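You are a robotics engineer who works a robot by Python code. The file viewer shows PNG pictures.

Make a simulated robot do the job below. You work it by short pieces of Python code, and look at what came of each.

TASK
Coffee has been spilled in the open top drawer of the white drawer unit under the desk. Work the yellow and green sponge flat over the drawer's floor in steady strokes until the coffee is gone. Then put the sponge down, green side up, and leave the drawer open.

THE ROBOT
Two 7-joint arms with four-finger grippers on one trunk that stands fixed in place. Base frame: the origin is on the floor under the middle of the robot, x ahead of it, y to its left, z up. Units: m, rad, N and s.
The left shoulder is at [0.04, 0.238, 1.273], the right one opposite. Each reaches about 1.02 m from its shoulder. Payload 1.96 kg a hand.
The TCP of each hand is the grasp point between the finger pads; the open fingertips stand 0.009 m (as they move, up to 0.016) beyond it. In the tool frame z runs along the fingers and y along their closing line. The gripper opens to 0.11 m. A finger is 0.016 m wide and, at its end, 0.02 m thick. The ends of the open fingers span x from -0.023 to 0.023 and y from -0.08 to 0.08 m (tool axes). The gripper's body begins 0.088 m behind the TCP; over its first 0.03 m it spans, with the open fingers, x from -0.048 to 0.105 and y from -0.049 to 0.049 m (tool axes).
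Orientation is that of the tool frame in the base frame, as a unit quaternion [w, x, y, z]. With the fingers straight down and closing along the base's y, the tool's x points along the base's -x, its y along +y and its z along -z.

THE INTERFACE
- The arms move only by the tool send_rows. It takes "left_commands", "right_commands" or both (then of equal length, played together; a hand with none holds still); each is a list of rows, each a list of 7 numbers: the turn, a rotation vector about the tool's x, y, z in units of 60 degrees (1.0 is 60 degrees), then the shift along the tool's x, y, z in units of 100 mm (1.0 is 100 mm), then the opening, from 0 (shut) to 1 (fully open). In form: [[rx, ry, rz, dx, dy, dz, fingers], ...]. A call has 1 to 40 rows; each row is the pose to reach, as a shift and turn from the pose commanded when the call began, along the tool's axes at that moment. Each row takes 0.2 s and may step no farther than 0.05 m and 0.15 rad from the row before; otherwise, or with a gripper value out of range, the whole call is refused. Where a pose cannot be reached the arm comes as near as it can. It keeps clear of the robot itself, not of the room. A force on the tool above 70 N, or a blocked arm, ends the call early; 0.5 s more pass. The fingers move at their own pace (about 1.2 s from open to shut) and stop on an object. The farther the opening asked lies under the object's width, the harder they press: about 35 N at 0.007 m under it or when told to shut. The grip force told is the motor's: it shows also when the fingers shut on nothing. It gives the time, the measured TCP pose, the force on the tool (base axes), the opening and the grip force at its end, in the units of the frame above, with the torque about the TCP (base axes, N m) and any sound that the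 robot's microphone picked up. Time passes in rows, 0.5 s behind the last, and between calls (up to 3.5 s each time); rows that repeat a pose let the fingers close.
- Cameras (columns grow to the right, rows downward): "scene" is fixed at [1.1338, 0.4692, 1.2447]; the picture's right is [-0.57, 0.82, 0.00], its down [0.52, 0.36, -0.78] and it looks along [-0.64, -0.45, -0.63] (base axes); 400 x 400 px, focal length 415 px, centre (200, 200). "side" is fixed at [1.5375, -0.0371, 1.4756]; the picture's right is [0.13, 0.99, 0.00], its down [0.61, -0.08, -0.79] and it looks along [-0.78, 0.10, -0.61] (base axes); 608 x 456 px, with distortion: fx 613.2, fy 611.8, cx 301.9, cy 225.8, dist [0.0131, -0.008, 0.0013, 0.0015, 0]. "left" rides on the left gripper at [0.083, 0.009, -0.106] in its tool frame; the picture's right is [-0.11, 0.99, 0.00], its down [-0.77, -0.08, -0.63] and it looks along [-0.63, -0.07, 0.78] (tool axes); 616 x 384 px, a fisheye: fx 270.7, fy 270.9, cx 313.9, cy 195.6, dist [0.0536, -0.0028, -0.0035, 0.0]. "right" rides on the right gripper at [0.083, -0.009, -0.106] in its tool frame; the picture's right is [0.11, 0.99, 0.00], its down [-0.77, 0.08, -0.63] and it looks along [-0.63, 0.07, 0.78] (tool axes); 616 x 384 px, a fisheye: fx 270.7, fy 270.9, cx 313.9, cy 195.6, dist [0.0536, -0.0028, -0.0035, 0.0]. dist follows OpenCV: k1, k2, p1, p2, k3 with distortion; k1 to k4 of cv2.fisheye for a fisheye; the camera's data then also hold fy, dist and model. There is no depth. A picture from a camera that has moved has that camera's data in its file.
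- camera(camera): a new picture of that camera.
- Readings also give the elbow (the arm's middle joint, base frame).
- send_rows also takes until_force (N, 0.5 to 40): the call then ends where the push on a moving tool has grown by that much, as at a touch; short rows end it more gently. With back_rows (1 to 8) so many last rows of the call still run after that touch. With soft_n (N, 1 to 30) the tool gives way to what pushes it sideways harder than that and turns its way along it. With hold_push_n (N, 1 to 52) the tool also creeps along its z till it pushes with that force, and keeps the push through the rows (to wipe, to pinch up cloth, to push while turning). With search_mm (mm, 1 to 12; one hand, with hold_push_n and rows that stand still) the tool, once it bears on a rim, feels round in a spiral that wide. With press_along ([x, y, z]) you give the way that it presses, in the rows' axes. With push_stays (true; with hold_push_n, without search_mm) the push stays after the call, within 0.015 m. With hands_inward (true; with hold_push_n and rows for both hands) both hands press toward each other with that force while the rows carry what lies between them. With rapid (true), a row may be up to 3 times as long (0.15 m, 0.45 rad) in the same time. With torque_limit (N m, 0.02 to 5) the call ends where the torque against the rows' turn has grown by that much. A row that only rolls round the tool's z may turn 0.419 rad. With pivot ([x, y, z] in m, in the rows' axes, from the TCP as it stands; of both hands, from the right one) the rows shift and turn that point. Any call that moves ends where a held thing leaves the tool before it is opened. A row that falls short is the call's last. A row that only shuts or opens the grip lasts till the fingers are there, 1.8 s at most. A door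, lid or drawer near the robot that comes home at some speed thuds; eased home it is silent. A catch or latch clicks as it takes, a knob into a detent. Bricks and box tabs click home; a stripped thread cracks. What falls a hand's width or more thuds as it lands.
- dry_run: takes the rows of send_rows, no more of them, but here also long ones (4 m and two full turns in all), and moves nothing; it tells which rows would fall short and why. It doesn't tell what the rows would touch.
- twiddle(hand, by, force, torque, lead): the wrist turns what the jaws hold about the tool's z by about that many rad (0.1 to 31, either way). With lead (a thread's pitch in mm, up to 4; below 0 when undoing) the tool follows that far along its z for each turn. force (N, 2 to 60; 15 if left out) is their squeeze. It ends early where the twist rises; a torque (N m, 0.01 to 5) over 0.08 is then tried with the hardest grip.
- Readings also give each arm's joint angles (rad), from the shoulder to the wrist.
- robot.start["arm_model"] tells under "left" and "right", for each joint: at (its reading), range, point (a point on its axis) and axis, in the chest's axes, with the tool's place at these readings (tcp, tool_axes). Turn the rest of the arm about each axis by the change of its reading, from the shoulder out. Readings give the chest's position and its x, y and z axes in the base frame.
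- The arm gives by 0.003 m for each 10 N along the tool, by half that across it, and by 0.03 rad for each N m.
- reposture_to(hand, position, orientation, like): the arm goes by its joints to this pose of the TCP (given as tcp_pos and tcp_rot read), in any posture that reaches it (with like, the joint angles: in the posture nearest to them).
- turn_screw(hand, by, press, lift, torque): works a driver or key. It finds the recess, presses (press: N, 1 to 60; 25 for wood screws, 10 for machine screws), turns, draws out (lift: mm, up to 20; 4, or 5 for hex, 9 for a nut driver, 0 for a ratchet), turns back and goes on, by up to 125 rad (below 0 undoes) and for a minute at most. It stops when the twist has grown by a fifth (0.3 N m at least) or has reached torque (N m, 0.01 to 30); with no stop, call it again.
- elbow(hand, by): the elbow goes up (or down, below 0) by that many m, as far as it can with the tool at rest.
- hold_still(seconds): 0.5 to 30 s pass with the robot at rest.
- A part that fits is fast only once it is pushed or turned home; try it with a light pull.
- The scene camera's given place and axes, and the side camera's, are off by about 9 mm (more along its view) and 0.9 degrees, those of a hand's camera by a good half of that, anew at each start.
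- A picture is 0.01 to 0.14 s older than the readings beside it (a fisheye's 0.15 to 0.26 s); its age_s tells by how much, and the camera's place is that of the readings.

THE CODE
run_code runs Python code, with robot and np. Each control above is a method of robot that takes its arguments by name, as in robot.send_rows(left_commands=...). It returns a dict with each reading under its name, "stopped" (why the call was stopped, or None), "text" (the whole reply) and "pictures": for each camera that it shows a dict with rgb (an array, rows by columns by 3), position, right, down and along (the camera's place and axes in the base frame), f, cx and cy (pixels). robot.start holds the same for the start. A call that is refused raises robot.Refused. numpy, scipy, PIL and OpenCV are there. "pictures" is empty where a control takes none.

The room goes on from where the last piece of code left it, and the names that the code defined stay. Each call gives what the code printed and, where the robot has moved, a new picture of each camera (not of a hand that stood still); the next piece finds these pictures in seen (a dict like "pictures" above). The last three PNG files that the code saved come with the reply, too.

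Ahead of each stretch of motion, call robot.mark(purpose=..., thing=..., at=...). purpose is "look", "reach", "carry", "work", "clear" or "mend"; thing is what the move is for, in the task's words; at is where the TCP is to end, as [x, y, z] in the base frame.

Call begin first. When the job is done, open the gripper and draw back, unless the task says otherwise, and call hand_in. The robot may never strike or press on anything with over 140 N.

Request:
begin()

```text
The code runs in /workdir/runs/start0.
t: 0.0
left_tcp_pos: [0.6289, 0.3748, 0.9594]
left_tcp_rot: [-0.001, -0.052, 0.999, 0.0]
left_ft_force: [-0.5, -0.1, 0.0]
left_ft_torque: [0.0, 0.0, -0.02]
left_grip_width: 0.1104
left_finger_force: 0.1
left_joint angles: [1.058, 0.813, -0.965, 1.557, 2.0, -2.211, 1.489]
left_elbow: [0.3341, 0.5409, 1.1313]
right_tcp_pos: [0.7027, -0.2023, 0.9233]
right_tcp_rot: [-0.001, -0.051, 0.999, 0.0]
right_ft_force: [1.3, -0.3, 0.3]
right_ft_torque: [0.02, -0.02, -0.02]
right_grip_width: 0.1101
right_finger_force: 0.1
right_joint angles: [1.203, 0.464, -1.204, 1.269, 1.876, -2.028, 1.304]
right_elbow: [0.4248, -0.4084, 1.138]
chest position: [-0.0006, -0.0006, 1.2726]
chest axes: [[1.0, 0.0, 0.0], [0.0, 1.0, 0.0], [0.0, 0.0, 1.0]]
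at 0 s; pictures: scene, right, left, side
```

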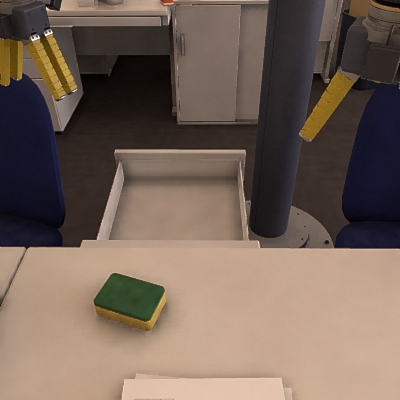

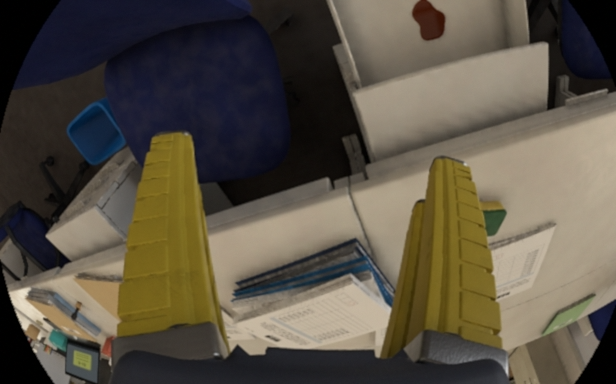

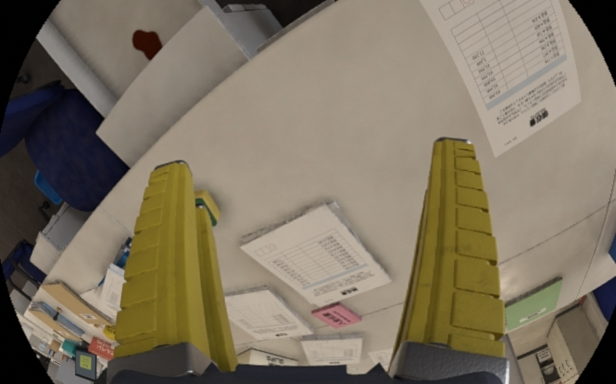

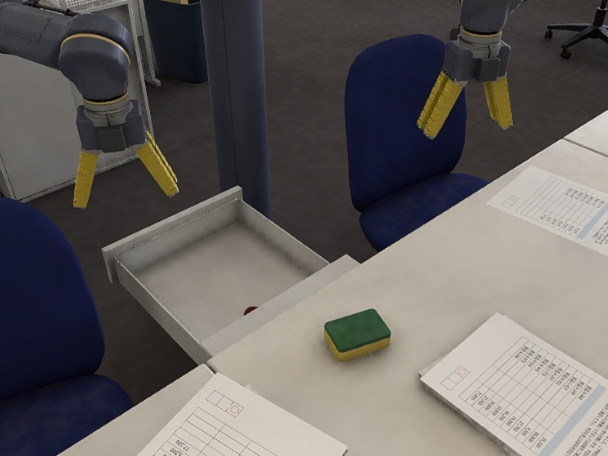

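```python
import cv2, json
from PIL import Image
S=robot.start
print(S.keys())
for k,p in S['pictures'].items():
    print(k,{a:(b if a!='rgb' else b.shape) for a,b in p.items()})
print(S['arm_model'])
print([m for m in dir(robot) if not m.startswith('_')])
def crop(p,box,scale,name):
    im=Image.fromarray(p['rgb']).crop(box)
    im=im.resize((im.width*scale,im.height*scale),Image.BICUBIC); im.save(name)
P=S['pictures']
crop(P['side'],(80,160,420,420),4,'a.png')
crop(P['scene'],(60,130,300,350),5,'b.png')
crop(P['right'],(310,0,616,260),4,'c.png')
```

```text
dict_keys(['stopped', 'text', 't', 'left_tcp_pos', 'left_tcp_rot', 'left_ft_force', 'left_ft_torque', 'left_grip_width', 'left_finger_force', 'left_joint angles', 'left_elbow', 'right_tcp_pos', 'right_tcp_rot', 'right_ft_force', 'right_ft_torque', 'right_grip_width', 'right_finger_force', 'right_joint angles', 'right_elbow', 'chest position', 'chest axes', 'pictures', 'arm_model'])
scene {'position': array([1.1338, 0.4692, 1.2447]), 'right': array([-0.5731,  0.8195,  0.    ]), 'down': array([ 0.5163,  0.3611, -0.7766]), 'along': array([-0.6364, -0.445 , -0.63  ]), 'f': 415.0, 'cx': 200.0, 'cy': 200.0, 'age_s': 0.098, 'rgb': (400, 400, 3)}
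right {'position': array([ 0.6212, -0.2214,  1.0299]), 'right': array([-2.083e-01,  9.780e-01, -9.000e-04]), 'down': array([0.7598, 0.1625, 0.6295]), 'along': array([ 0.6158,  0.1305, -0.777 ]), 'f': 270.7, 'cx': 313.9, 'cy': 195.6, 'fy': 270.9, 'dist': array([ 0.0536, -0.0028, -0.0035,  0.    ]), 'model': 'fisheye', 'age_s': 0.217, 'rgb': (384, 616, 3)}
left {'position': array([0.5438, 0.375 , 1.0639]), 'right': array([ 0.0019,  1.    , -0.001 ]), 'down': array([ 0.7767, -0.001 ,  0.6299]), 'along': array([ 0.6299, -0.002 , -0.7767]), 'f': 270.7, 'cx': 313.9, 'cy': 195.6, 'fy': 270.9, 'dist': array([ 0.0536, -0.0028, -0.0035,  0.    ]), 'model': 'fisheye', 'age_s': 0.177, 'rgb': (384, 616, 3)}
side {'position': array([ 1.5375, -0.0371,  1.4756]), 'right': array([0.1255, 0.9921, 0.    ]), 'down': array([ 0.6071, -0.0768, -0.7909]), 'along': array([-0.7846,  0.0993, -0.612 ]), 'f': 613.2, 'cx': 301.9, 'cy': 225.8, 'fy': 611.8, 'dist': array([ 0.0131, -0.008 ,  0.0013,  0.0015,  0.    ]), 'model': 'radial', 'age_s': 0.067, 'rgb': (456, 608, 3)}
{'left': {'at': [1.05749, 0.81263, -0.96482, 1.55648, 1.9998, -2.21151, 1.48911], 'range': [[-1.15192, 2.96706], [-0.40143, 2.56563], [-2.56563, 2.56563], [0.03491, 2.51327], [-2.86234, 2.86234], [-2.86234, 2.86234], [-3.00197, 3.00197]], 'point': [[0.04, 0.1611, 0.0], [0.04, 0.2383, 0.0], [0.1195, 0.3347, -0.0448], [0.3315, 0.5409, -0.1427], [0.4398, 0.5042, -0.1322], [0.6285, 0.3747, -0.0859], [0.6285, 0.3746, -0.1409]], 'axis': [[0.0, -1.0, 0.0], [0.491, 0.0, 0.8711], [-0.599, -0.7261, 0.3377], [-0.0434, -0.3916, -0.9191], [-0.8081, 0.5547, -0.1982], [-0.8512, -0.1595, 0.5001], [-0.0001, 0.0002, 1.0]], 'slides': [False, False, False, False, False, False, False], 'tcp': [0.6285, 0.3746, -0.3137], 'tool_axes': [[-0.9946, -0.1035, -0.0001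], [-0.1035, 0.9946, -0.0002], [0.0001, -0.0002, -1.0]]}, 'right': {'at': [1.20253, 0.46338, -1.20358, 1.26903, 1.87553, -2.0279, 1.30394], 'range': [[-1.15192, 2.96706], [-0.40143, 2.56563], [-2.56563, 2.56563], [0.03491, 2.51327], [-2.86234, 2.86234], [-2.86234, 2.86234], [-3.00197, 3.00197]], 'point': [[0.04, -0.1611, 0.0], [0.04, -0.2383, 0.0], [0.1508, -0.2977, -0.0427], [0.4265, -0.4085, -0.1364], [0.5294, -0.3578, -0.1395], [0.703, -0.2027, -0.1206], [0.703, -0.2027, -0.1756]], 'axis': [[0.0, -1.0, 0.0], [-0.3599, 0.0, -0.933], [0.8346, -0.4471, -0.322], [0.1862, -0.3211, 0.9285], [0.7431, 0.6643, 0.0808], [0.8542, -0.1418, -0.5002], [0.0, 0.0, -1.0]], 'slides': [False, False, False, False, False, False, False], 'tcp': [0.703, -0.2027, -0.3485], 'tool_axes': [[-0.9948, -0.1022, 0.0], [-0.1022, 0.9948, 0.0], [0.0, 0.0, -1.0]]}}
['Refused', 'start']
at 0 s; pictures: a.png, b.png, c.png
```

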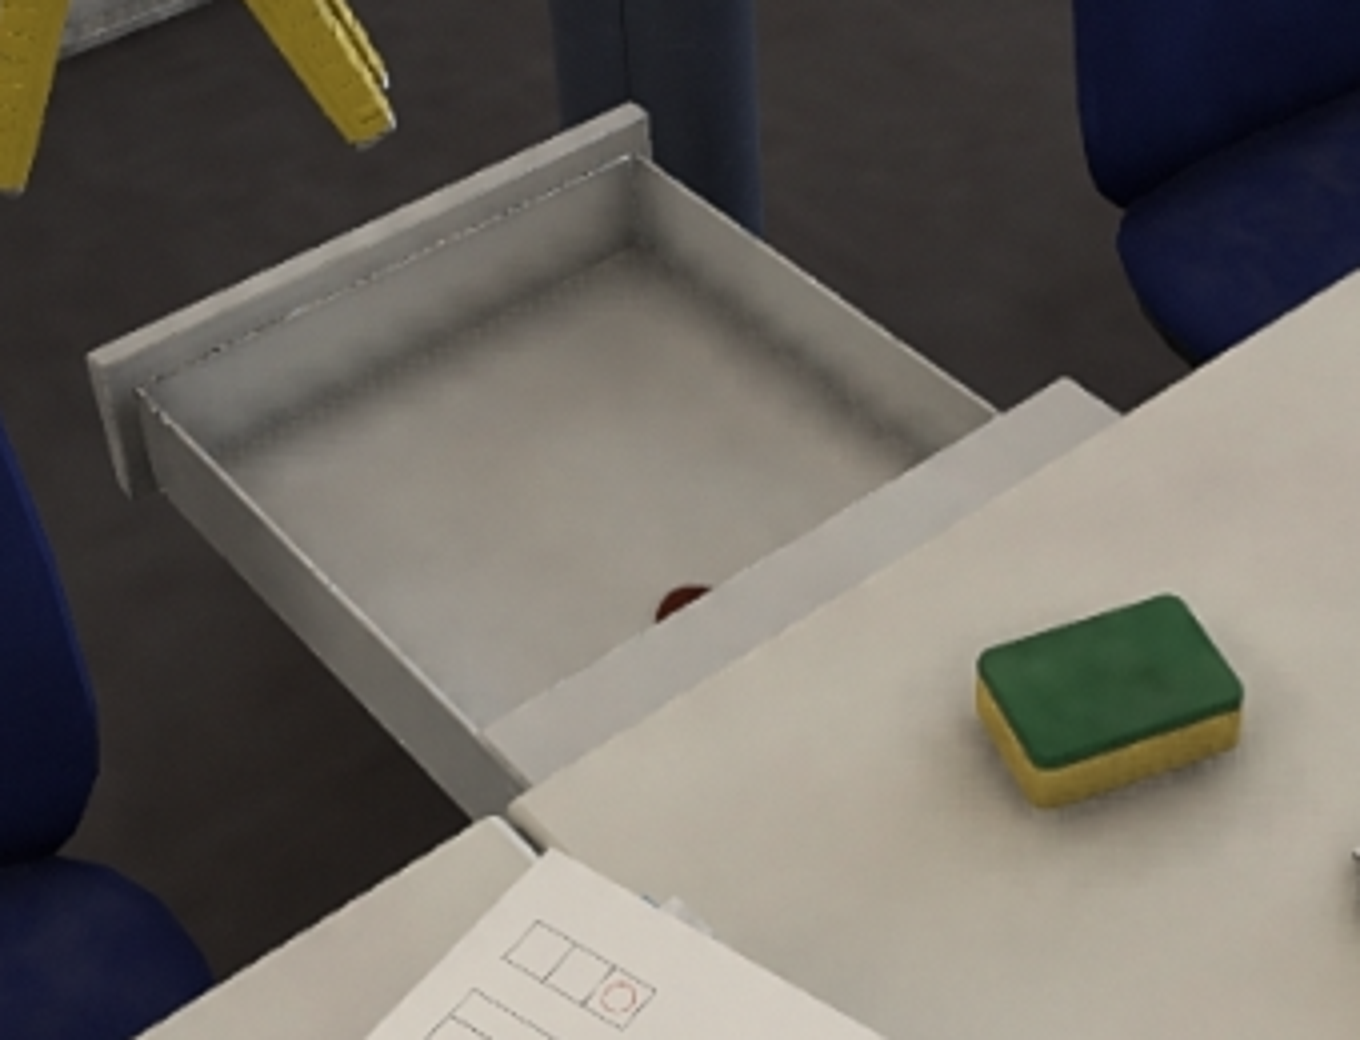

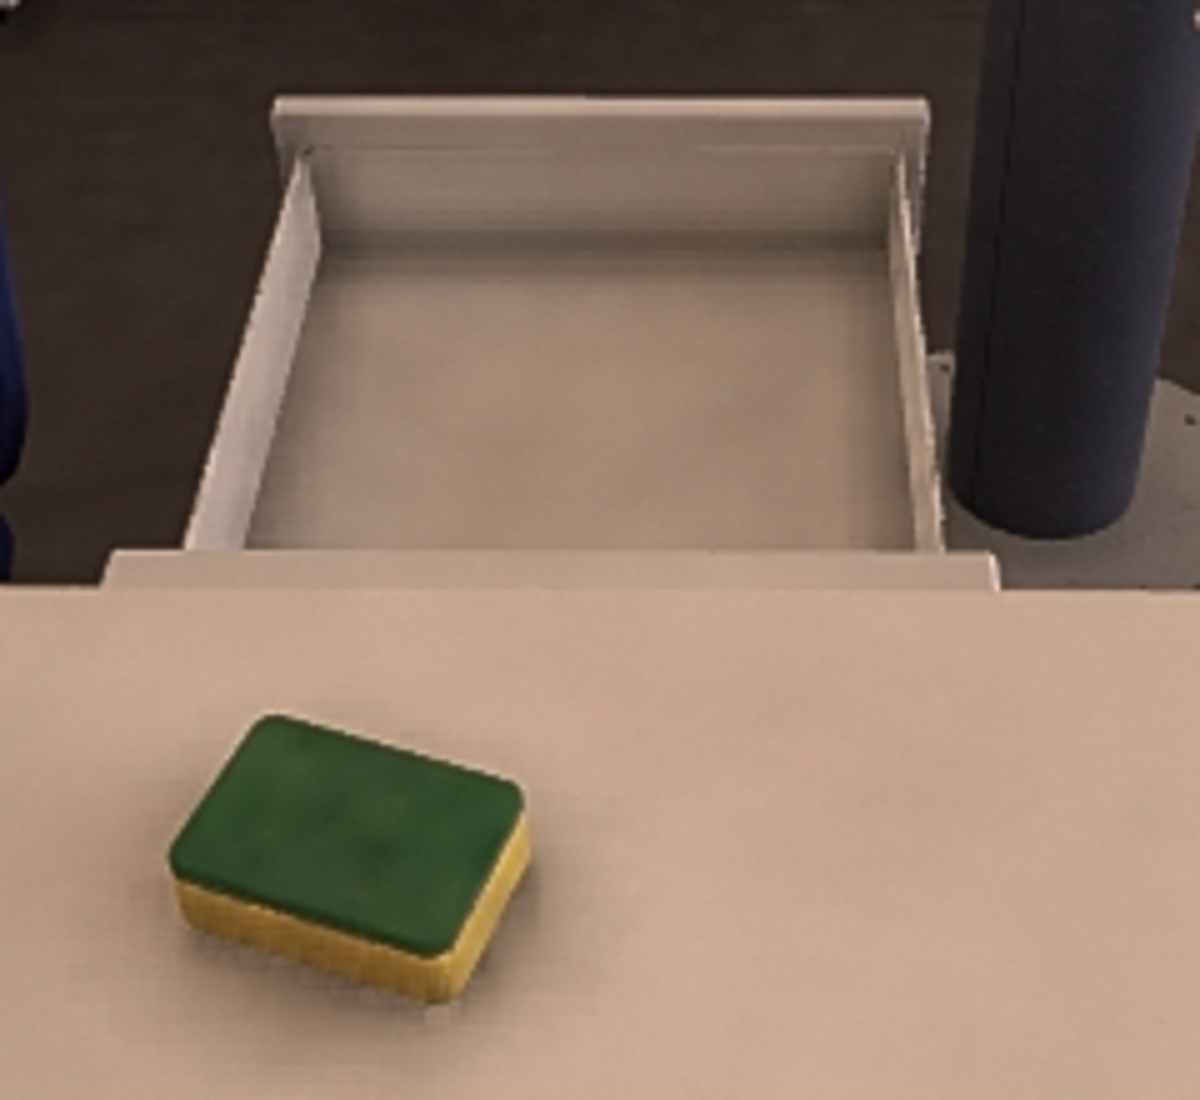

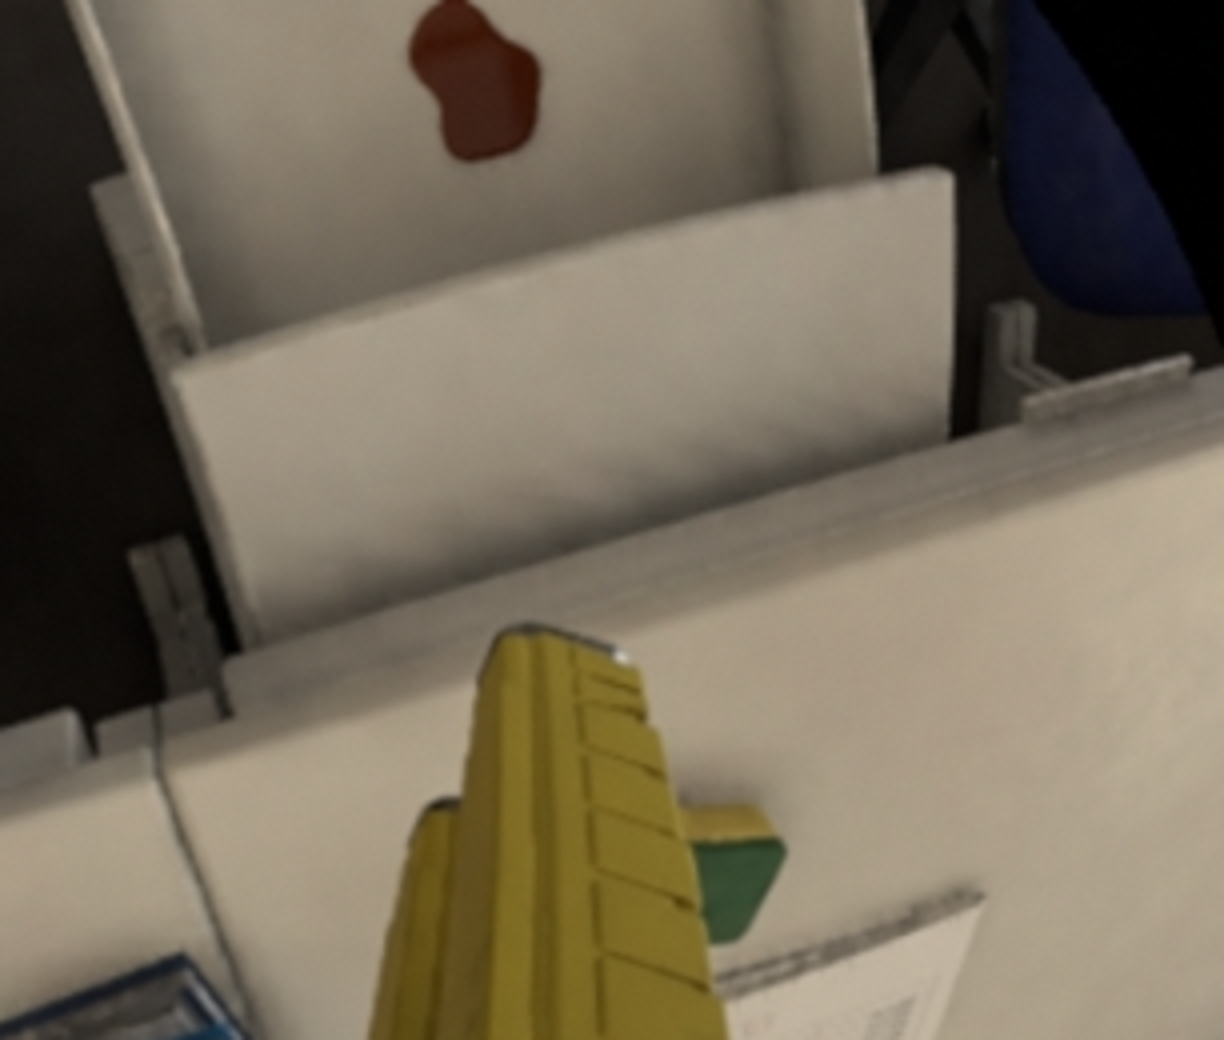

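```python
def K(p): return np.array([[p['f'],0,p['cx']],[0,p.get('fy',p['f']),p['cy']],[0,0,1.]])
def Rc(p): return np.stack([p['right'],p['down'],p['along']],1)
def ray(p,uv):
    uv=np.array(uv,float).reshape(1,1,2)
    if p.get('model')=='fisheye': n=cv2.fisheye.undistortPoints(uv,K(p),np.array(p['dist'],float))[0,0]
    elif 'dist' in p: n=cv2.undistortPoints(uv,K(p),np.array(p['dist'],float))[0,0]
    else: n=np.array([(uv[0,0,0]-p['cx'])/p['f'],(uv[0,0,1]-p['cy'])/p['f']])
    d=Rc(p)@np.array([n[0],n[1],1.]); return np.array(p['position']),d/np.linalg.norm(d)
def proj(p,X):
    c=Rc(p).T@(np.array(X,float)-p['position'])
    if p.get('model')=='fisheye':
        r=np.hypot(c[0],c[1]); th=np.arctan2(r,c[2]); k=p['dist']
        td=th*(1+k[0]*th**2+k[1]*th**4+k[2]*th**6+k[3]*th**8)
        return np.array([p['cx']+p['f']*td*c[0]/r,p['cy']+p['fy']*td*c[1]/r])
    return cv2.projectPoints(c.reshape(1,3),np.zeros(3),np.zeros(3),K(p),np.array(p.get('dist',np.zeros(5)),float))[0][0,0]
def tri(obs):
    A=np.zeros((3,3));b=np.zeros(3)
    for p,uv in obs:
        o,d=ray(p,uv);M=np.eye(3)-np.outer(d,d);A+=M;b+=M@o
    X=np.linalg.solve(A,b)
    return X.round(4),[ (proj(p,X)-uv).round(1).tolist() for p,uv in obs]
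def onz(p,uv,z):
    o,d=ray(p,uv); return (o+d*(z-o[2])/d[2]).round(4)
sd=lambda x,y:(P['side'],(80+x/4-.5,160+y/4-.5))
sc=lambda x,y:(P['scene'],(60+x/5-.5,130+y/5-.5))
rt=lambda x,y:(P['right'],(310+x/4-.5,y/4-.5))
pts={'front top R':[sd(88,355),sc(275,98)],'front top L':[sd(634,102),sc(926,100)],
'side top R front':[sd(142,392),sc(303,152)],'side top L front':[sd(637,156),sc(900,152)],
'floor L front':[sd(637,250),sc(888,245)],
'unit R':[sd(480,732),sc(113,552),rt(176,378)],'unit L':[sd(1066,377),sc(993,553),rt(951,178)],
'desk corner':[sd(510,803),rt(158,775)],
'sp1':[sd(972,657),sc(262,706)],'sp2':[sd(1177,588),sc(535,786),rt(793,836)],'sp3':[sd(1250,700),sc(445,958)],'sp4':[sd(1037,768),sc(160,868)]}
for k,v in pts.items(): print(k,tri(v))
crop(P['left'],(20,0,320,250),4,'a.png')
```

```text
front top R (array([ 0.4024, -0.3588,  0.5712]), [[-0.0, -0.3], [-0.1, 0.3]])
front top L (array([ 0.1758, -0.0356,  0.5688]), [[-0.0, -0.5], [-0.1, 0.4]])
side top R front (array([ 0.4106, -0.3319,  0.5469]), [[-0.0, -0.2], [-0.0, 0.2]])
side top L front (array([ 0.2026, -0.0364,  0.5446]), [[-0.1, -0.7], [-0.2, 0.7]])
floor L front (array([ 0.2011, -0.0416,  0.4689]), [[-0.3, -1.6], [-0.4, 1.4]])
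unit R (array([ 0.7412, -0.1289,  0.593 ]), [[1.0, 0.8], [-0.9, -0.7], [0.3, -0.9]])
unit L (array([0.5262, 0.1932, 0.5969]), [[1.9, 0.7], [-2.9, 0.5], [2.1, -2.0]])
desk corner (array([ 0.8707, -0.1095,  0.694 ]), [[-1.0, 0.5], [1.1, 0.0]])
sp1 (array([0.8401, 0.0859, 0.7211]), [[0.2, 0.3], [0.1, -0.3]])
sp2 (array([0.8174, 0.1787, 0.7238]), [[0.8, 1.8], [-2.2, -0.8], [2.2, -1.0]])
sp3 (array([0.8765, 0.1962, 0.7175]), [[0.7, 1.2], [0.3, -1.5]])
sp4 (array([0.9024, 0.1033, 0.7186]), [[0.7, 1.4], [0.3, -1.6]])
at 0 s; pictures: a.png
```

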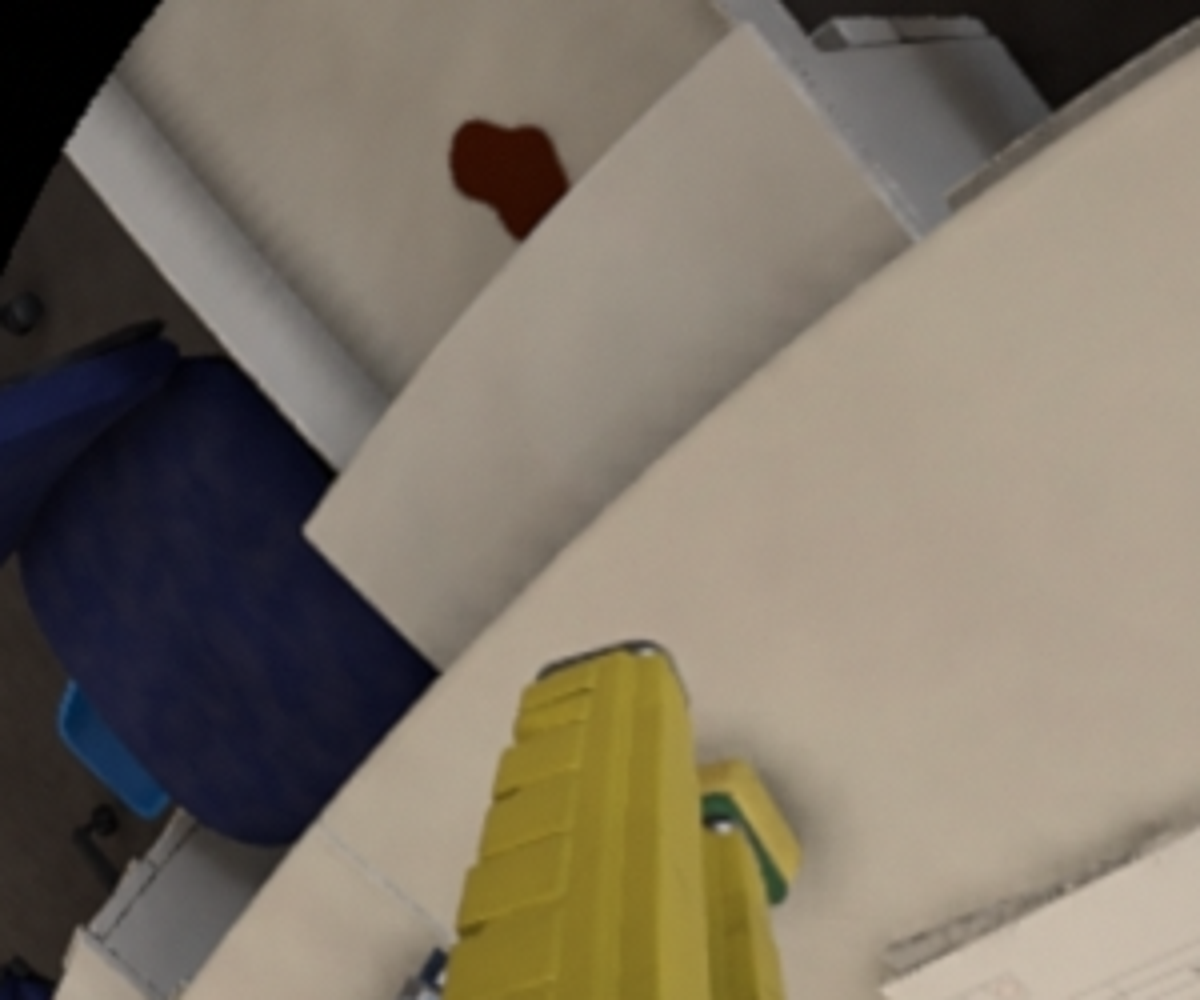

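```python
lf=lambda x,y:(P['left'],(20+x/4-.5,y/4-.5))
print(tri(pts['unit R']+[lf(303,530)]),tri(pts['unit L']+[lf(750,24)]))
print(tri([pts['unit R'][2],lf(303,530)]),tri([pts['unit L'][2],lf(750,24)]))
a=np.radians(35);U=np.array([np.cos(a),np.sin(a),0]);V=np.array([-np.sin(a),np.cos(a),0])
def uv(X): return np.array([X@U,X@V,X[2]]).round(4)
def coffee(p):
    r=p['rgb'].astype(float)
    m=((r[...,0]>1.6*r[...,1])&(r[...,0]>1.8*r[...,2])&(r[...,0]>40)&(r[...,0]<150)).astype(np.uint8)
    cs,_=cv2.findContours(m,cv2.RETR_EXTERNAL,cv2.CHAIN_APPROX_NONE)
    return [c[:,0] for c in cs if len(c)>8]
for z in (0.46,0.47,0.48):
  for k in ('right','left','side'):
    for c in coffee(P[k]):
        W=np.array([uv(onz(P[k],q,z)) for q in c])
        if 0.1<W[:,0].mean()<0.7 and -0.6<W[:,1].mean()<0: print(z,k,W.min(0),W.max(0))
for k,v in pts.items(): print(k,uv(tri(v)[0]))
print(tri([sd(1045,808),sc(188,928)]),tri([sd(1238,745),sc(440,1004)]))
```

```text
(array([ 0.7407, -0.1286,  0.5913]), [[1.3, 1.2], [-0.5, -0.3], [0.5, -1.4], [-0.7, 0.6]]) (array([0.5264, 0.1958, 0.5951]), [[3.0, 1.2], [-2.0, 1.6], [2.3, -1.5], [-3.7, -0.9]])
(array([ 0.7423, -0.1284,  0.5888]), [[0.1, -1.0], [0.2, 0.7]]) (array([0.5293, 0.1992, 0.5872]), [[0.1, -0.3], [0.1, 0.4]])
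0.46 right [ 0.4363 -0.3595  0.46  ] [ 0.5193 -0.2958  0.46  ]
0.46 left [ 0.4308 -0.3723  0.46  ] [ 0.506  -0.3085  0.46  ]
0.46 side [ 0.4124 -0.3459  0.46  ] [ 0.4227 -0.3171  0.46  ]
0.47 right [ 0.4353 -0.3627  0.47  ] [ 0.5168 -0.3001  0.47  ]
0.47 left [ 0.4346 -0.3662  0.47  ] [ 0.5086 -0.3035  0.47  ]
0.47 side [ 0.4205 -0.3515  0.47  ] [ 0.4307 -0.3228  0.47  ]
0.48 right [ 0.4344 -0.3658  0.48  ] [ 0.5145 -0.3044  0.48  ]
0.48 left [ 0.4384 -0.3601  0.48  ] [ 0.5111 -0.2985  0.48  ]
0.48 side [ 0.4286 -0.3571  0.48  ] [ 0.4387 -0.3287  0.48  ]
front top R [ 0.1238 -0.5247  0.5712]
front top L [ 0.1236 -0.13    0.5688]
side top R front [ 0.146  -0.5074  0.5469]
side top L front [ 0.1451 -0.146   0.5446]
floor L front [ 0.1409 -0.1494  0.4689]
unit R [ 0.5332 -0.5307  0.593 ]
unit L [ 0.5419 -0.1436  0.5969]
desk corner [ 0.6504 -0.5891  0.694 ]
sp1 [ 0.7374 -0.4115  0.7211]
sp2 [ 0.7721 -0.3225  0.7238]
sp3 [ 0.8305 -0.342   0.7175]
sp4 [ 0.7985 -0.433   0.7186]
(array([0.901 , 0.1082, 0.6911]), [[0.9, 1.7], [0.4, -1.9]]) (array([0.878 , 0.193 , 0.6926]), [[0.6, 1.1], [0.2, -1.3]])
at 0 s; pictures: none, as the robot has not moved
```

```python
from scipy.spatial.transform import Rotation as Rot, Slerp
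AM=S['arm_model'];CH=np.array(S['chest position'])
def fk(h,q,full=False):
    m=AM[h];R=np.eye(3);t=np.zeros(3);ps=[]
    for i in range(7):
        p=np.array(m['point'][i]);ax=np.array(m['axis'][i]);ax/=np.linalg.norm(ax)
        ps.append(R@p+t+CH)
        Ri=Rot.from_rotvec(ax*(q[i]-m['at'][i])).as_matrix()
        t=R@(p-Ri@p)+t;R=R@Ri
    out=(R@np.array(m['tcp'])+t+CH,R@np.array(m['tool_axes']).T)
    return out+(ps,) if full else out
for e in (0.035,0.1,0.2,0.3,0.4,0.5,0.7):
    q=list(AM['left']['at']);q[3]=e
    _,_,ps=fk('left',q,True);print(e,np.linalg.norm(ps[5]-ps[1]))
def q2R(q): return Rot.from_quat([q[1],q[2],q[3],q[0]]).as_matrix()
def ori(head,tilt,roll=0):
    # heading of tool -x (deg), tilt: fingers point forward along the heading
    R0=np.diag([-1.,1,-1])
    return Rot.from_euler('z',head,degrees=True).as_matrix()@Rot.from_euler('x',roll,degrees=True).as_matrix()@Rot.from_euler('y',-tilt,degrees=True).as_matrix()@R0
def row(p0,R0,p,R,g):
    return list(Rot.from_matrix(R0.T@R).as_rotvec()/np.radians(60))+list(R0.T@(np.array(p)-p0)/0.1)+[g]
pL=np.array(S['left_tcp_pos']);RL=q2R(S['left_tcp_rot'])
for tilt in (0,20,25,30,35,40):
    r=robot.dry_run(left_commands=[row(pL,RL,[0.85,0.139,0.71],ori(15,tilt),1)])
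    print(tilt,r['text'])
```

```text
0.035 0.7869956055038431
0.1 0.7882979851645262
0.2 0.7887012193642965
0.3 0.7871640026069715
0.4 0.7836903587635183
0.5 0.778289385840585
0.7 0.7617671421113664
0 left hand would fall short: row 1 (row 1: the arm is stretched; short by 0.121 m and 0.052 rad; no clear posture reaches the last pose from here)
20 left hand would fall short: row 1 (row 1: the arm is stretched; short by 0.047 m and 0.035 rad; no clear posture reaches the last pose from here)
25 left hand would fall short: row 1 (row 1: the arm is stretched; short by 0.03 m and 0.035 rad; no clear posture reaches the last pose from here)
30 left hand would fall short: row 1 (row 1: the arm is stretched; short by 0.015 m and 0.017 rad; no clear posture reaches the last pose from here)
35 every row is in reach
40 every row is in reach
at 0 s; pictures: scene, side
```

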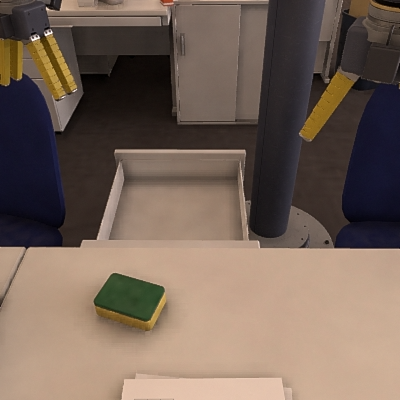

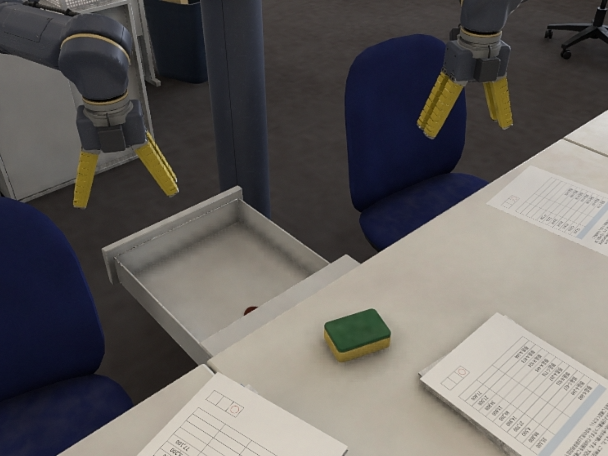

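```python
SH=np.array([0.04,0.2383,0])+CH
def wd(p,R): return np.linalg.norm(np.array(p)-0.2278*R[:,2]-SH)
def W(u,v,z): return u*U+v*V+np.array([0,0,z])
for tilt in (35,38,40,42):
  for x in (0.855,0.862,0.87):
    p=[x,0.141,0.72];R=ori(15,tilt)
    r=robot.dry_run(left_commands=[row(pL,RL,p,R,1)])
    print(tilt,x,round(wd(p,R),4),r['text'][:110])
for head in (5,15,25):
  for u,v in ((0.46,-0.38),(0.5,-0.35),(0.5,-0.37)):
    p=W(u,v,0.505);R=ori(head,38)
    r=robot.dry_run(left_commands=[row(pL,RL,[0.85,0.14,0.75],ori(15,38),1),row(pL,RL,W(0.45,-0.33,0.72),R,1),row(pL,RL,p,R,1)])
    print(head,u,v,round(wd(p,R),4),r['text'][:110])
```

```text
35 0.855 0.7914 every row is in reach
35 0.862 0.7975 left hand would fall short: row 1 (row 1: the arm is stretched; short by 0.011 m and 0.017 rad; no clear postu
35 0.87 0.8045 left hand would fall short: row 1 (row 1: the arm is stretched; short by 0.02 m and 0.035 rad; no clear postur
38 0.855 0.7871 every row is in reach
38 0.862 0.7931 left hand would fall short: row 1 (row 1: the arm is stretched; short by 0.004 m and 0.0 rad; no clear posture
38 0.87 0.8001 left hand would fall short: row 1 (row 1: the arm is stretched; short by 0.013 m and 0.017 rad; no clear postu
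40 0.855 0.7846 every row is in reach
40 0.862 0.7906 every row is in reach
40 0.87 0.7975 left hand would fall short: row 1 (row 1: the arm is stretched; short by 0.01 m and 0.017 rad; no clear postur
42 0.855 0.7824 every row is in reach
42 0.862 0.7884 every row is in reach
42 0.87 0.7953 left hand would fall short: row 1 (row 1: the arm is stretched; short by 0.007 m and 0.017 rad; no clear postu
5 0.46 -0.38 0.7791 every row is in reach
5 0.5 -0.35 0.7709 every row is in reach
5 0.5 -0.37 0.7827 every row is in reach
15 0.46 -0.38 0.7909 left hand would fall short: row 3 (row 3: the arm would meet the robot's body; short by 0.015 m and 0.0 rad; n
15 0.5 -0.35 0.7813 every row is in reach
15 0.5 -0.37 0.7936 left hand would fall short: row 3 (row 3: the arm is stretched; short by 0.01 m and 0.0 rad; no clear posture 
25 0.46 -0.38 0.8049 left hand would fall short: row 3 (row 3: the arm would meet the robot's body; short by 0.039 m and 0.0 rad; n
25 0.5 -0.35 0.7943 left hand would fall short: row 3 (row 3: the arm would meet the robot's body; short by 0.013 m and 0.0 rad; n
25 0.5 -0.37 0.807 left hand would fall short: row 3 (row 3: the arm would meet the robot's body; short by 0.03 m and 0.0 rad; no
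at 0 s; pictures: scene, side
```

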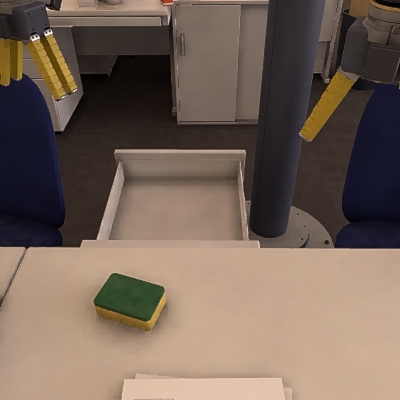

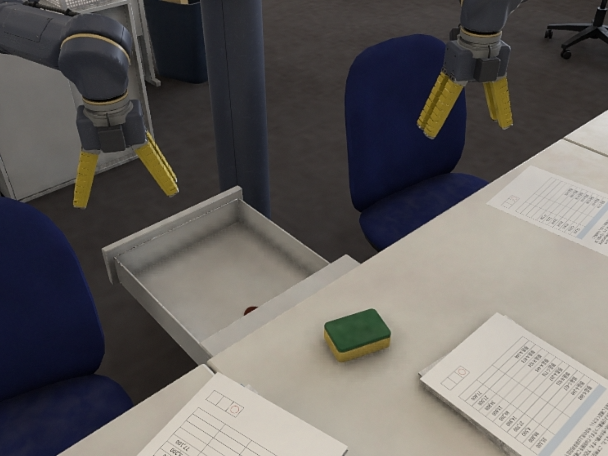

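```python
from scipy.interpolate import CubicSpline, PchipInterpolator
cur={'p':pL.copy(),'R':RL.copy(),'g':1.0}
def path(wps,n,g=None):
    # smooth path from the commanded pose through waypoints [(p,R),...]
    ps=np.array([cur['p']]+[np.array(w[0],float) for w in wps]);Rs=[cur['R']]+[w[1] for w in wps]
    d=np.r_[0,np.cumsum([np.linalg.norm(ps[i+1]-ps[i])+0.1*Rot.from_matrix(Rs[i].T@Rs[i+1]).magnitude()+1e-6 for i in range(len(ps)-1)])];d/=d[-1]
    f=PchipInterpolator(d,ps);sl=Slerp(d,Rot.from_matrix(np.array(Rs)))
    s=(1-np.cos(np.pi*np.arange(1,n+1)/n))/2
    g=cur['g'] if g is None else g
    return [(f(x),sl(min(x,1)).as_matrix(),g) for x in s]
def rows(pp): return [[float(x) for x in row(cur['p'],cur['R'],*q)] for q in pp]
def go(pp,**kw):
    global last
    last=robot.send_rows(left_commands=rows(pp),**kw)
    cur.update(p=np.array(pp[-1][0]),R=pp[-1][1],g=pp[-1][2])
    print('\n'.join(l for l in last['text'].split('\n') if not l.startswith(('right','chest'))))
    return last
RG=ori(15,40)
pre=np.array([0.818,0.130,0.775])
pp=path([(pre,RG)],14)
print(robot.dry_run(left_commands=rows(pp))['text'])
robot.mark(purpose='reach',thing='yellow and green sponge',at=pre.tolist())
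r=go(pp)
```

```text
every row is in reach
t: 3.3
left_tcp_pos: [0.8162, 0.1297, 0.7757]
left_tcp_rot: [0.34, -0.124, 0.931, 0.044]
left_ft_force: [-1.7, -0.1, -1.6]
left_ft_torque: [-0.04, -0.03, 0.01]
left_grip_width: 0.1104
left_finger_force: 0.2
left_joint angles: [0.902, 0.171, -1.08, 0.969, 0.569, -1.272, 1.491]
left_elbow: [0.3984, 0.2877, 1.0114]
left joints allow a turn about the tool's z of: [5.061, -2.269]
at 3 s; pictures: scene, left, side
```

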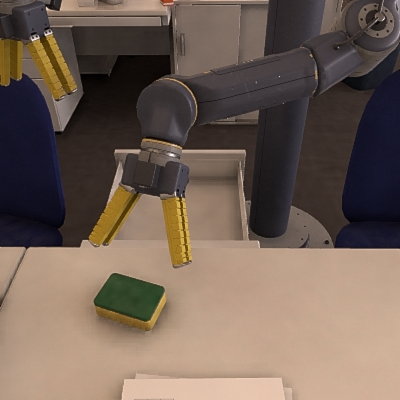

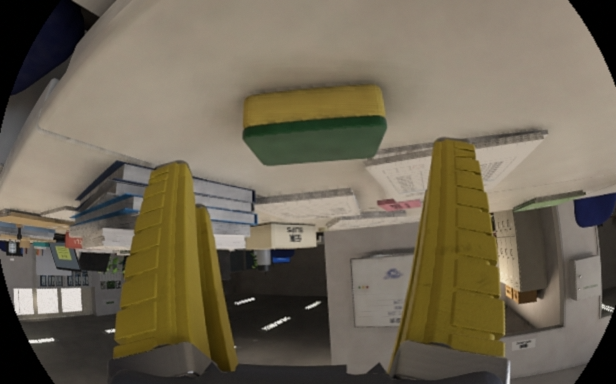

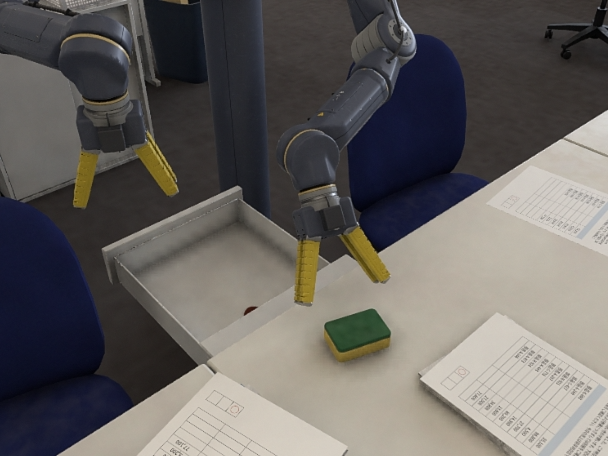

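```python
Q={k:robot.camera(camera=k)['pictures'][k] for k in ('left','side','scene')}
pT=np.array(last['left_tcp_pos']);RT=q2R(last['left_tcp_rot'])
def over(p,box,scale,name,Xs):
    im=Image.fromarray(p['rgb']).crop(box);im=np.array(im.resize((im.width*scale,im.height*scale),Image.BICUBIC))
    for X in Xs:
        q=(proj(p,X)+.5-np.array(box[:2]))*scale
        cv2.circle(im,(int(q[0]),int(q[1])),3,(255,0,0),-1)
    Image.fromarray(im).save(name)
tips=[pT+RT@np.array([x,y,0.009]) for x in (-.023,-.007,.007,.023) for y in (-.055,.055)]
sp=[tri(pts[k][:2])[0] for k in ('sp1','sp2','sp3','sp4')]
over(Q['left'],(130,60,500,260),4,'a.png',tips+sp)
over(Q['side'],(280,240,410,370),9,'b.png',tips+sp)
over(Q['scene'],(80,210,210,340),9,'c.png',tips+sp)
```

```text
at 3 s; pictures: a.png, b.png, c.png
```

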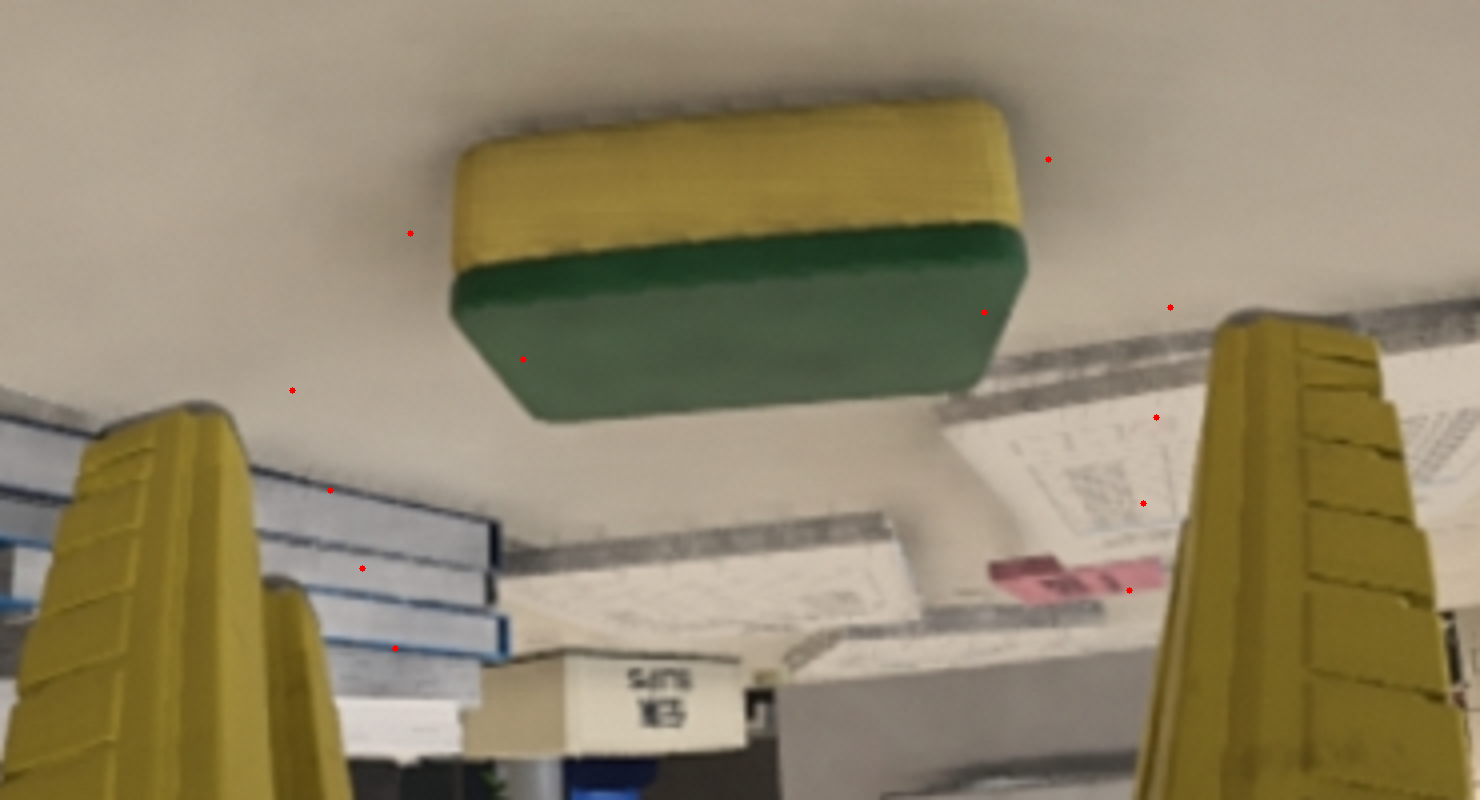

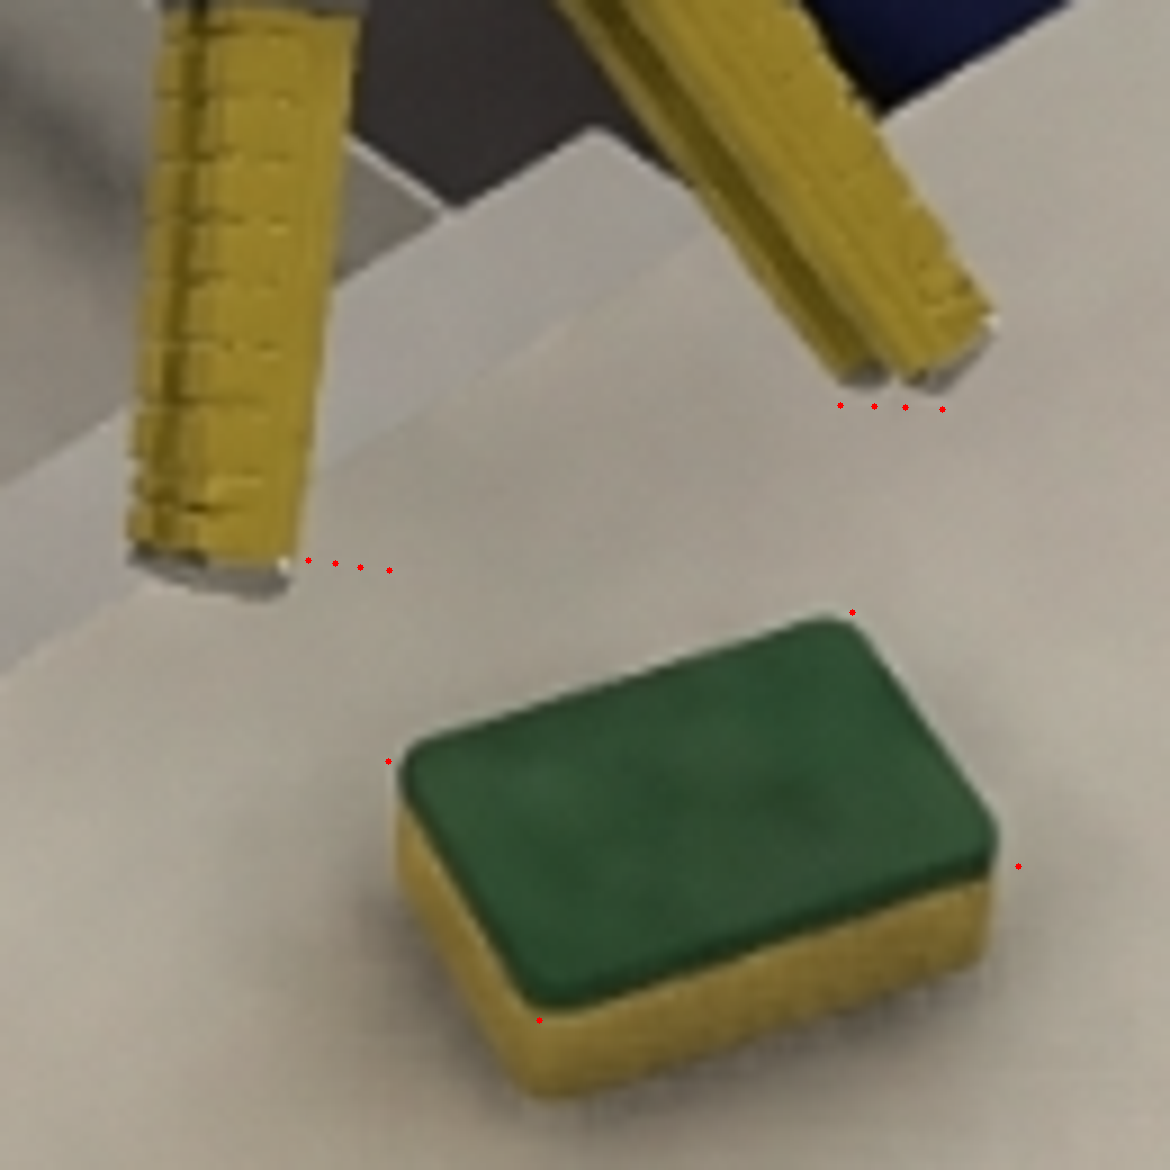

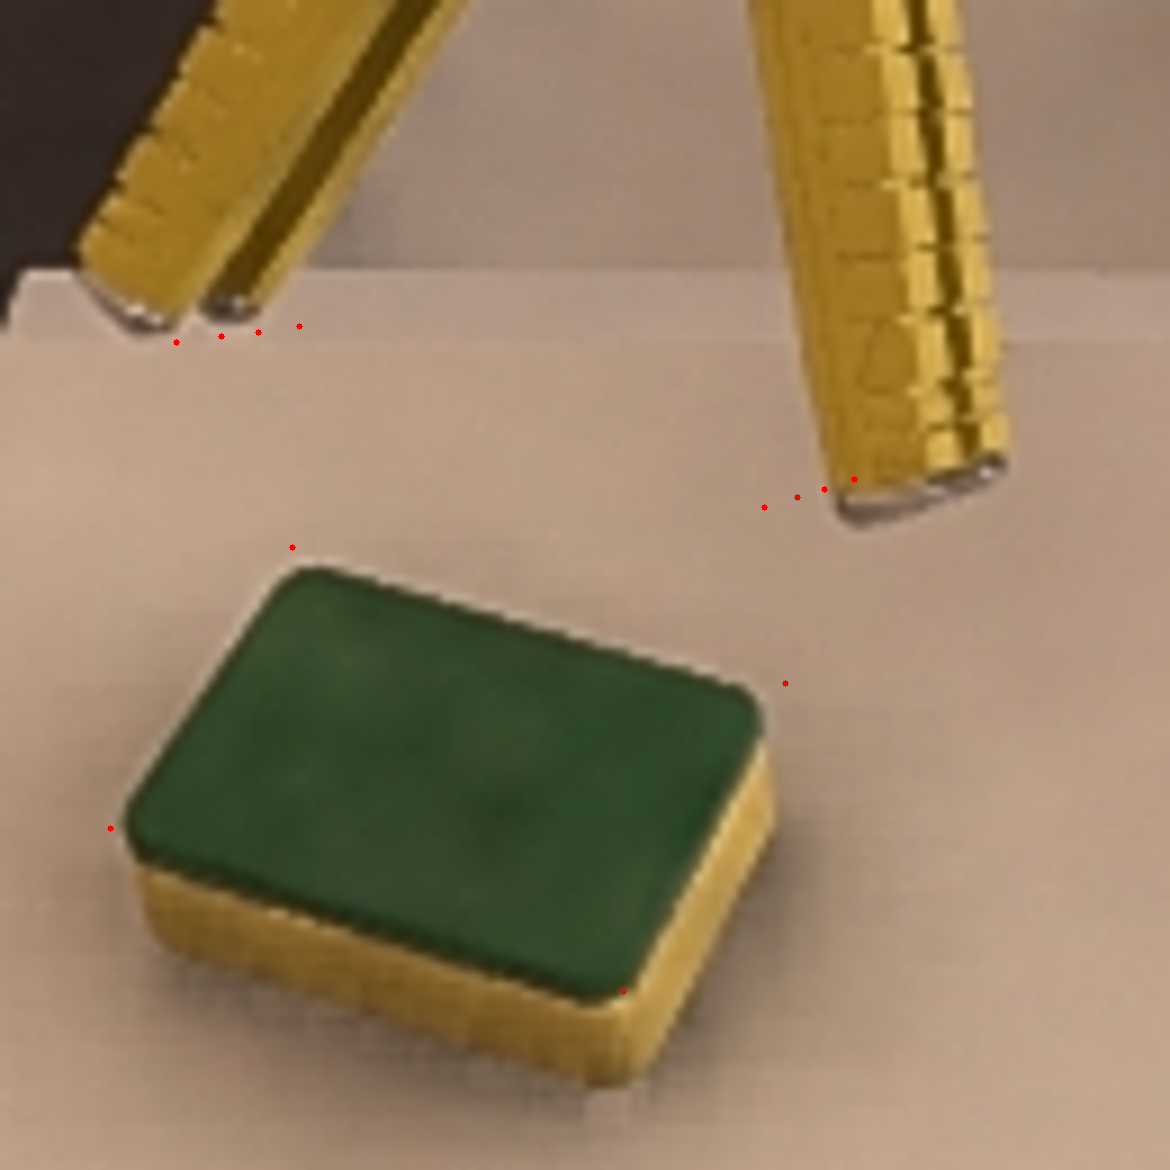

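```python
from scipy.optimize import least_squares
px=lambda box,s:(lambda x,y:np.array([box[0]+x/s-.5,box[1]+y/s-.5]))
L2,S2,C2=px((130,60),4),px((280,240),9),px((80,210),9)
def adj(p,e):
    q=dict(p);R=Rc(p);q['position']=np.array(p['position'])+R@e[:3];R=R@Rot.from_rotvec(e[3:]).as_matrix()
    q['right'],q['down'],q['along']=R.T;return q
cams=['left','side','scene','right']
tipobs=[('left',L2(215,405),.021,-1),('left',L2(1240,312),.021,1),('left',L2(295,580),-.009,-1),
('side',S2(862,385),.015,1),('side',S2(928,390),-.015,1),('side',S2(270,598),-.015,-1),
('scene',C2(150,330),-.015,-1),('scene',C2(230,318),.015,-1),('scene',C2(858,522),-.015,1)]
cn={1:(-1,-1),2:(-1,1),3:(1,1),4:(1,-1)}
spobs=[('left',L2(440,307),1,1),('left',L2(1035,250),2,1),('left',L2(975,390),3,1),('left',L2(540,424),4,1),('left',L2(447,147),1,0),('left',L2(1005,90),2,0),
('side',S2(390,755),1,1),('side',S2(845,607),2,1),('side',S2(1010,845),3,1),('side',S2(545,1002),4,1),('side',S2(990,958),3,0),('side',S2(538,1108),4,0),
('scene',C2(293,560),1,1),('scene',C2(775,697),2,1),('scene',C2(615,995),3,1),('scene',C2(115,828),4,1),('scene',C2(622,1098),3,0),('scene',C2(140,940),4,0)]
free={k:list(pts[k]) for k in ('front top R','front top L','side top R front','side top L front','floor L front','unit R','unit L','desk corner')}
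free['unit R'].append(lf(303,530));free['unit L'].append(lf(750,24));free['desk corner'].append(lf(318,820))
nm=lambda p:[k for k in P if P[k] is p][0]
def corner(s,i,top):
    Rz=Rot.from_euler('z',s[3]).as_matrix()
    return np.array([s[0],s[1],s[2]])+Rz@np.array([cn[i][0]*s[4]/2,cn[i][1]*s[5]/2,top*s[6]])
def res(x):
    E={c:x[6*i:6*i+6] for i,c in enumerate(cams)};s=x[24:31];yt,zt=x[31:33];F=x[33:].reshape(-1,3);o=[]
    for c in cams:
        k=0.55 if c in('left','right') else 1
        o+=list(E[c]/(k*np.array([.005,.005,.008,.009,.009,.009])))
    o+=[(yt-.062)/.003,(zt-.009)/.001]
    A={c:adj(Q[c],E[c]) for c in Q}
    for c,q,xx,sg in tipobs:o+=list((proj(A[c],pT+RT@np.array([xx,sg*yt,zt]))-q)/(2 if c=='left' else .8))
    for c,q,i,t in spobs:o+=list((proj(A[c],corner(s,i,t))-q)/(1.5 if c=='left' else .7))
    for X,v in zip(F,free.values()):
        for p,q in v:o+=list((proj(adj(p,E[nm(p)]),X)-q)/.7)
    return np.array(o)
x0=np.r_[np.zeros(24),.859,.141,.692,np.radians(15),.064,.095,.03,.062,.009,np.concatenate([tri(v)[0] for v in free.values()])]
sol=least_squares(res,x0,x_scale=0.01);x=sol.x
E={c:x[6*i:6*i+6] for i,c in enumerate(cams)}
print(sol.cost,len(sol.fun));print({c:e.round(4) for c,e in E.items()});print(x[24:33].round(4),np.degrees(x[27]))
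print(np.sqrt(np.diag(np.linalg.inv(sol.jac.T@sol.jac)))[24:33].round(4))
for k,X in zip(free,x[33:].reshape(-1,3)):print(k,uv(X))
spg=x[24:31].copy()
```

```text
20.666309383412592 122
{'left': array([ 0.0021,  0.0007, -0.0008,  0.002 , -0.001 , -0.0053]), 'side': array([-0.0009, -0.0027, -0.0067, -0.0014,  0.0092,  0.0094]), 'scene': array([-0.0047, -0.002 , -0.0002, -0.0047,  0.006 ,  0.013 ]), 'right': array([ 0.0038,  0.0012, -0.0031, -0.0008,  0.0059,  0.0013])}
[0.8666 0.1456 0.7005 0.2557 0.064  0.0934 0.0299 0.0664 0.0094] 14.649172036635107
[0.0009 0.0006 0.0012 0.0068 0.0009 0.0008 0.0008 0.0006 0.0009]
front top R [ 0.1341 -0.5168  0.5781]
front top L [ 0.1447 -0.1271  0.5781]
side top R front [ 0.1569 -0.4999  0.5543]
side top L front [ 0.1659 -0.1434  0.5543]
floor L front [ 0.1622 -0.1472  0.4793]
unit R [ 0.5361 -0.526   0.5959]
unit L [ 0.5477 -0.1379  0.5974]
desk corner [ 0.6535 -0.584   0.6955]
at 3 s; pictures: none, as the robot has not moved
```

```python
HEAD=14.7;TILT=43
RG=ori(HEAD,TILT);hd=np.array([np.cos(np.radians(HEAD)),np.sin(np.radians(HEAD)),0])
gp=np.array([spg[0],spg[1],0.7355])+0.004*hd
print(gp,wd(gp,RG))
pp=path([(gp,RG)],9)
d=robot.dry_run(left_commands=rows(pp))['text'];print(d)
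if 'every row' in d:
    robot.mark(purpose='reach',thing='yellow and green sponge',at=gp.tolist())
    r=go(pp)
    Q={k:robot.camera(camera=k)['pictures'][k] for k in ('left','side','scene')}
    crop(Q['left'],(100,60,530,320),3,'a.png');crop(Q['side'],(290,260,420,390),8,'b.png');crop(Q['scene'],(65,220,195,350),8,'c.png')
```

```text
[0.87047129 0.14658289 0.7355    ] 0.7859989665212167
every row is in reach
t: 5.6
left_tcp_pos: [0.8712, 0.1461, 0.7364]
left_tcp_rot: [0.362, -0.12, 0.923, 0.047]
left_ft_force: [0.1, 0.2, -0.3]
left_ft_torque: [0.02, 0.02, 0.01]
left_grip_width: 0.1104
left_finger_force: 0.0
left_joint angles: [1.007, -0.023, -1.145, 0.365, 0.469, -0.789, 1.288]
left_elbow: [0.4211, 0.2006, 1.05]
left joints allow a turn about the tool's z of: [4.538, -1.92]
at 6 s; pictures: scene, left, side, a.png, b.png, c.png
```

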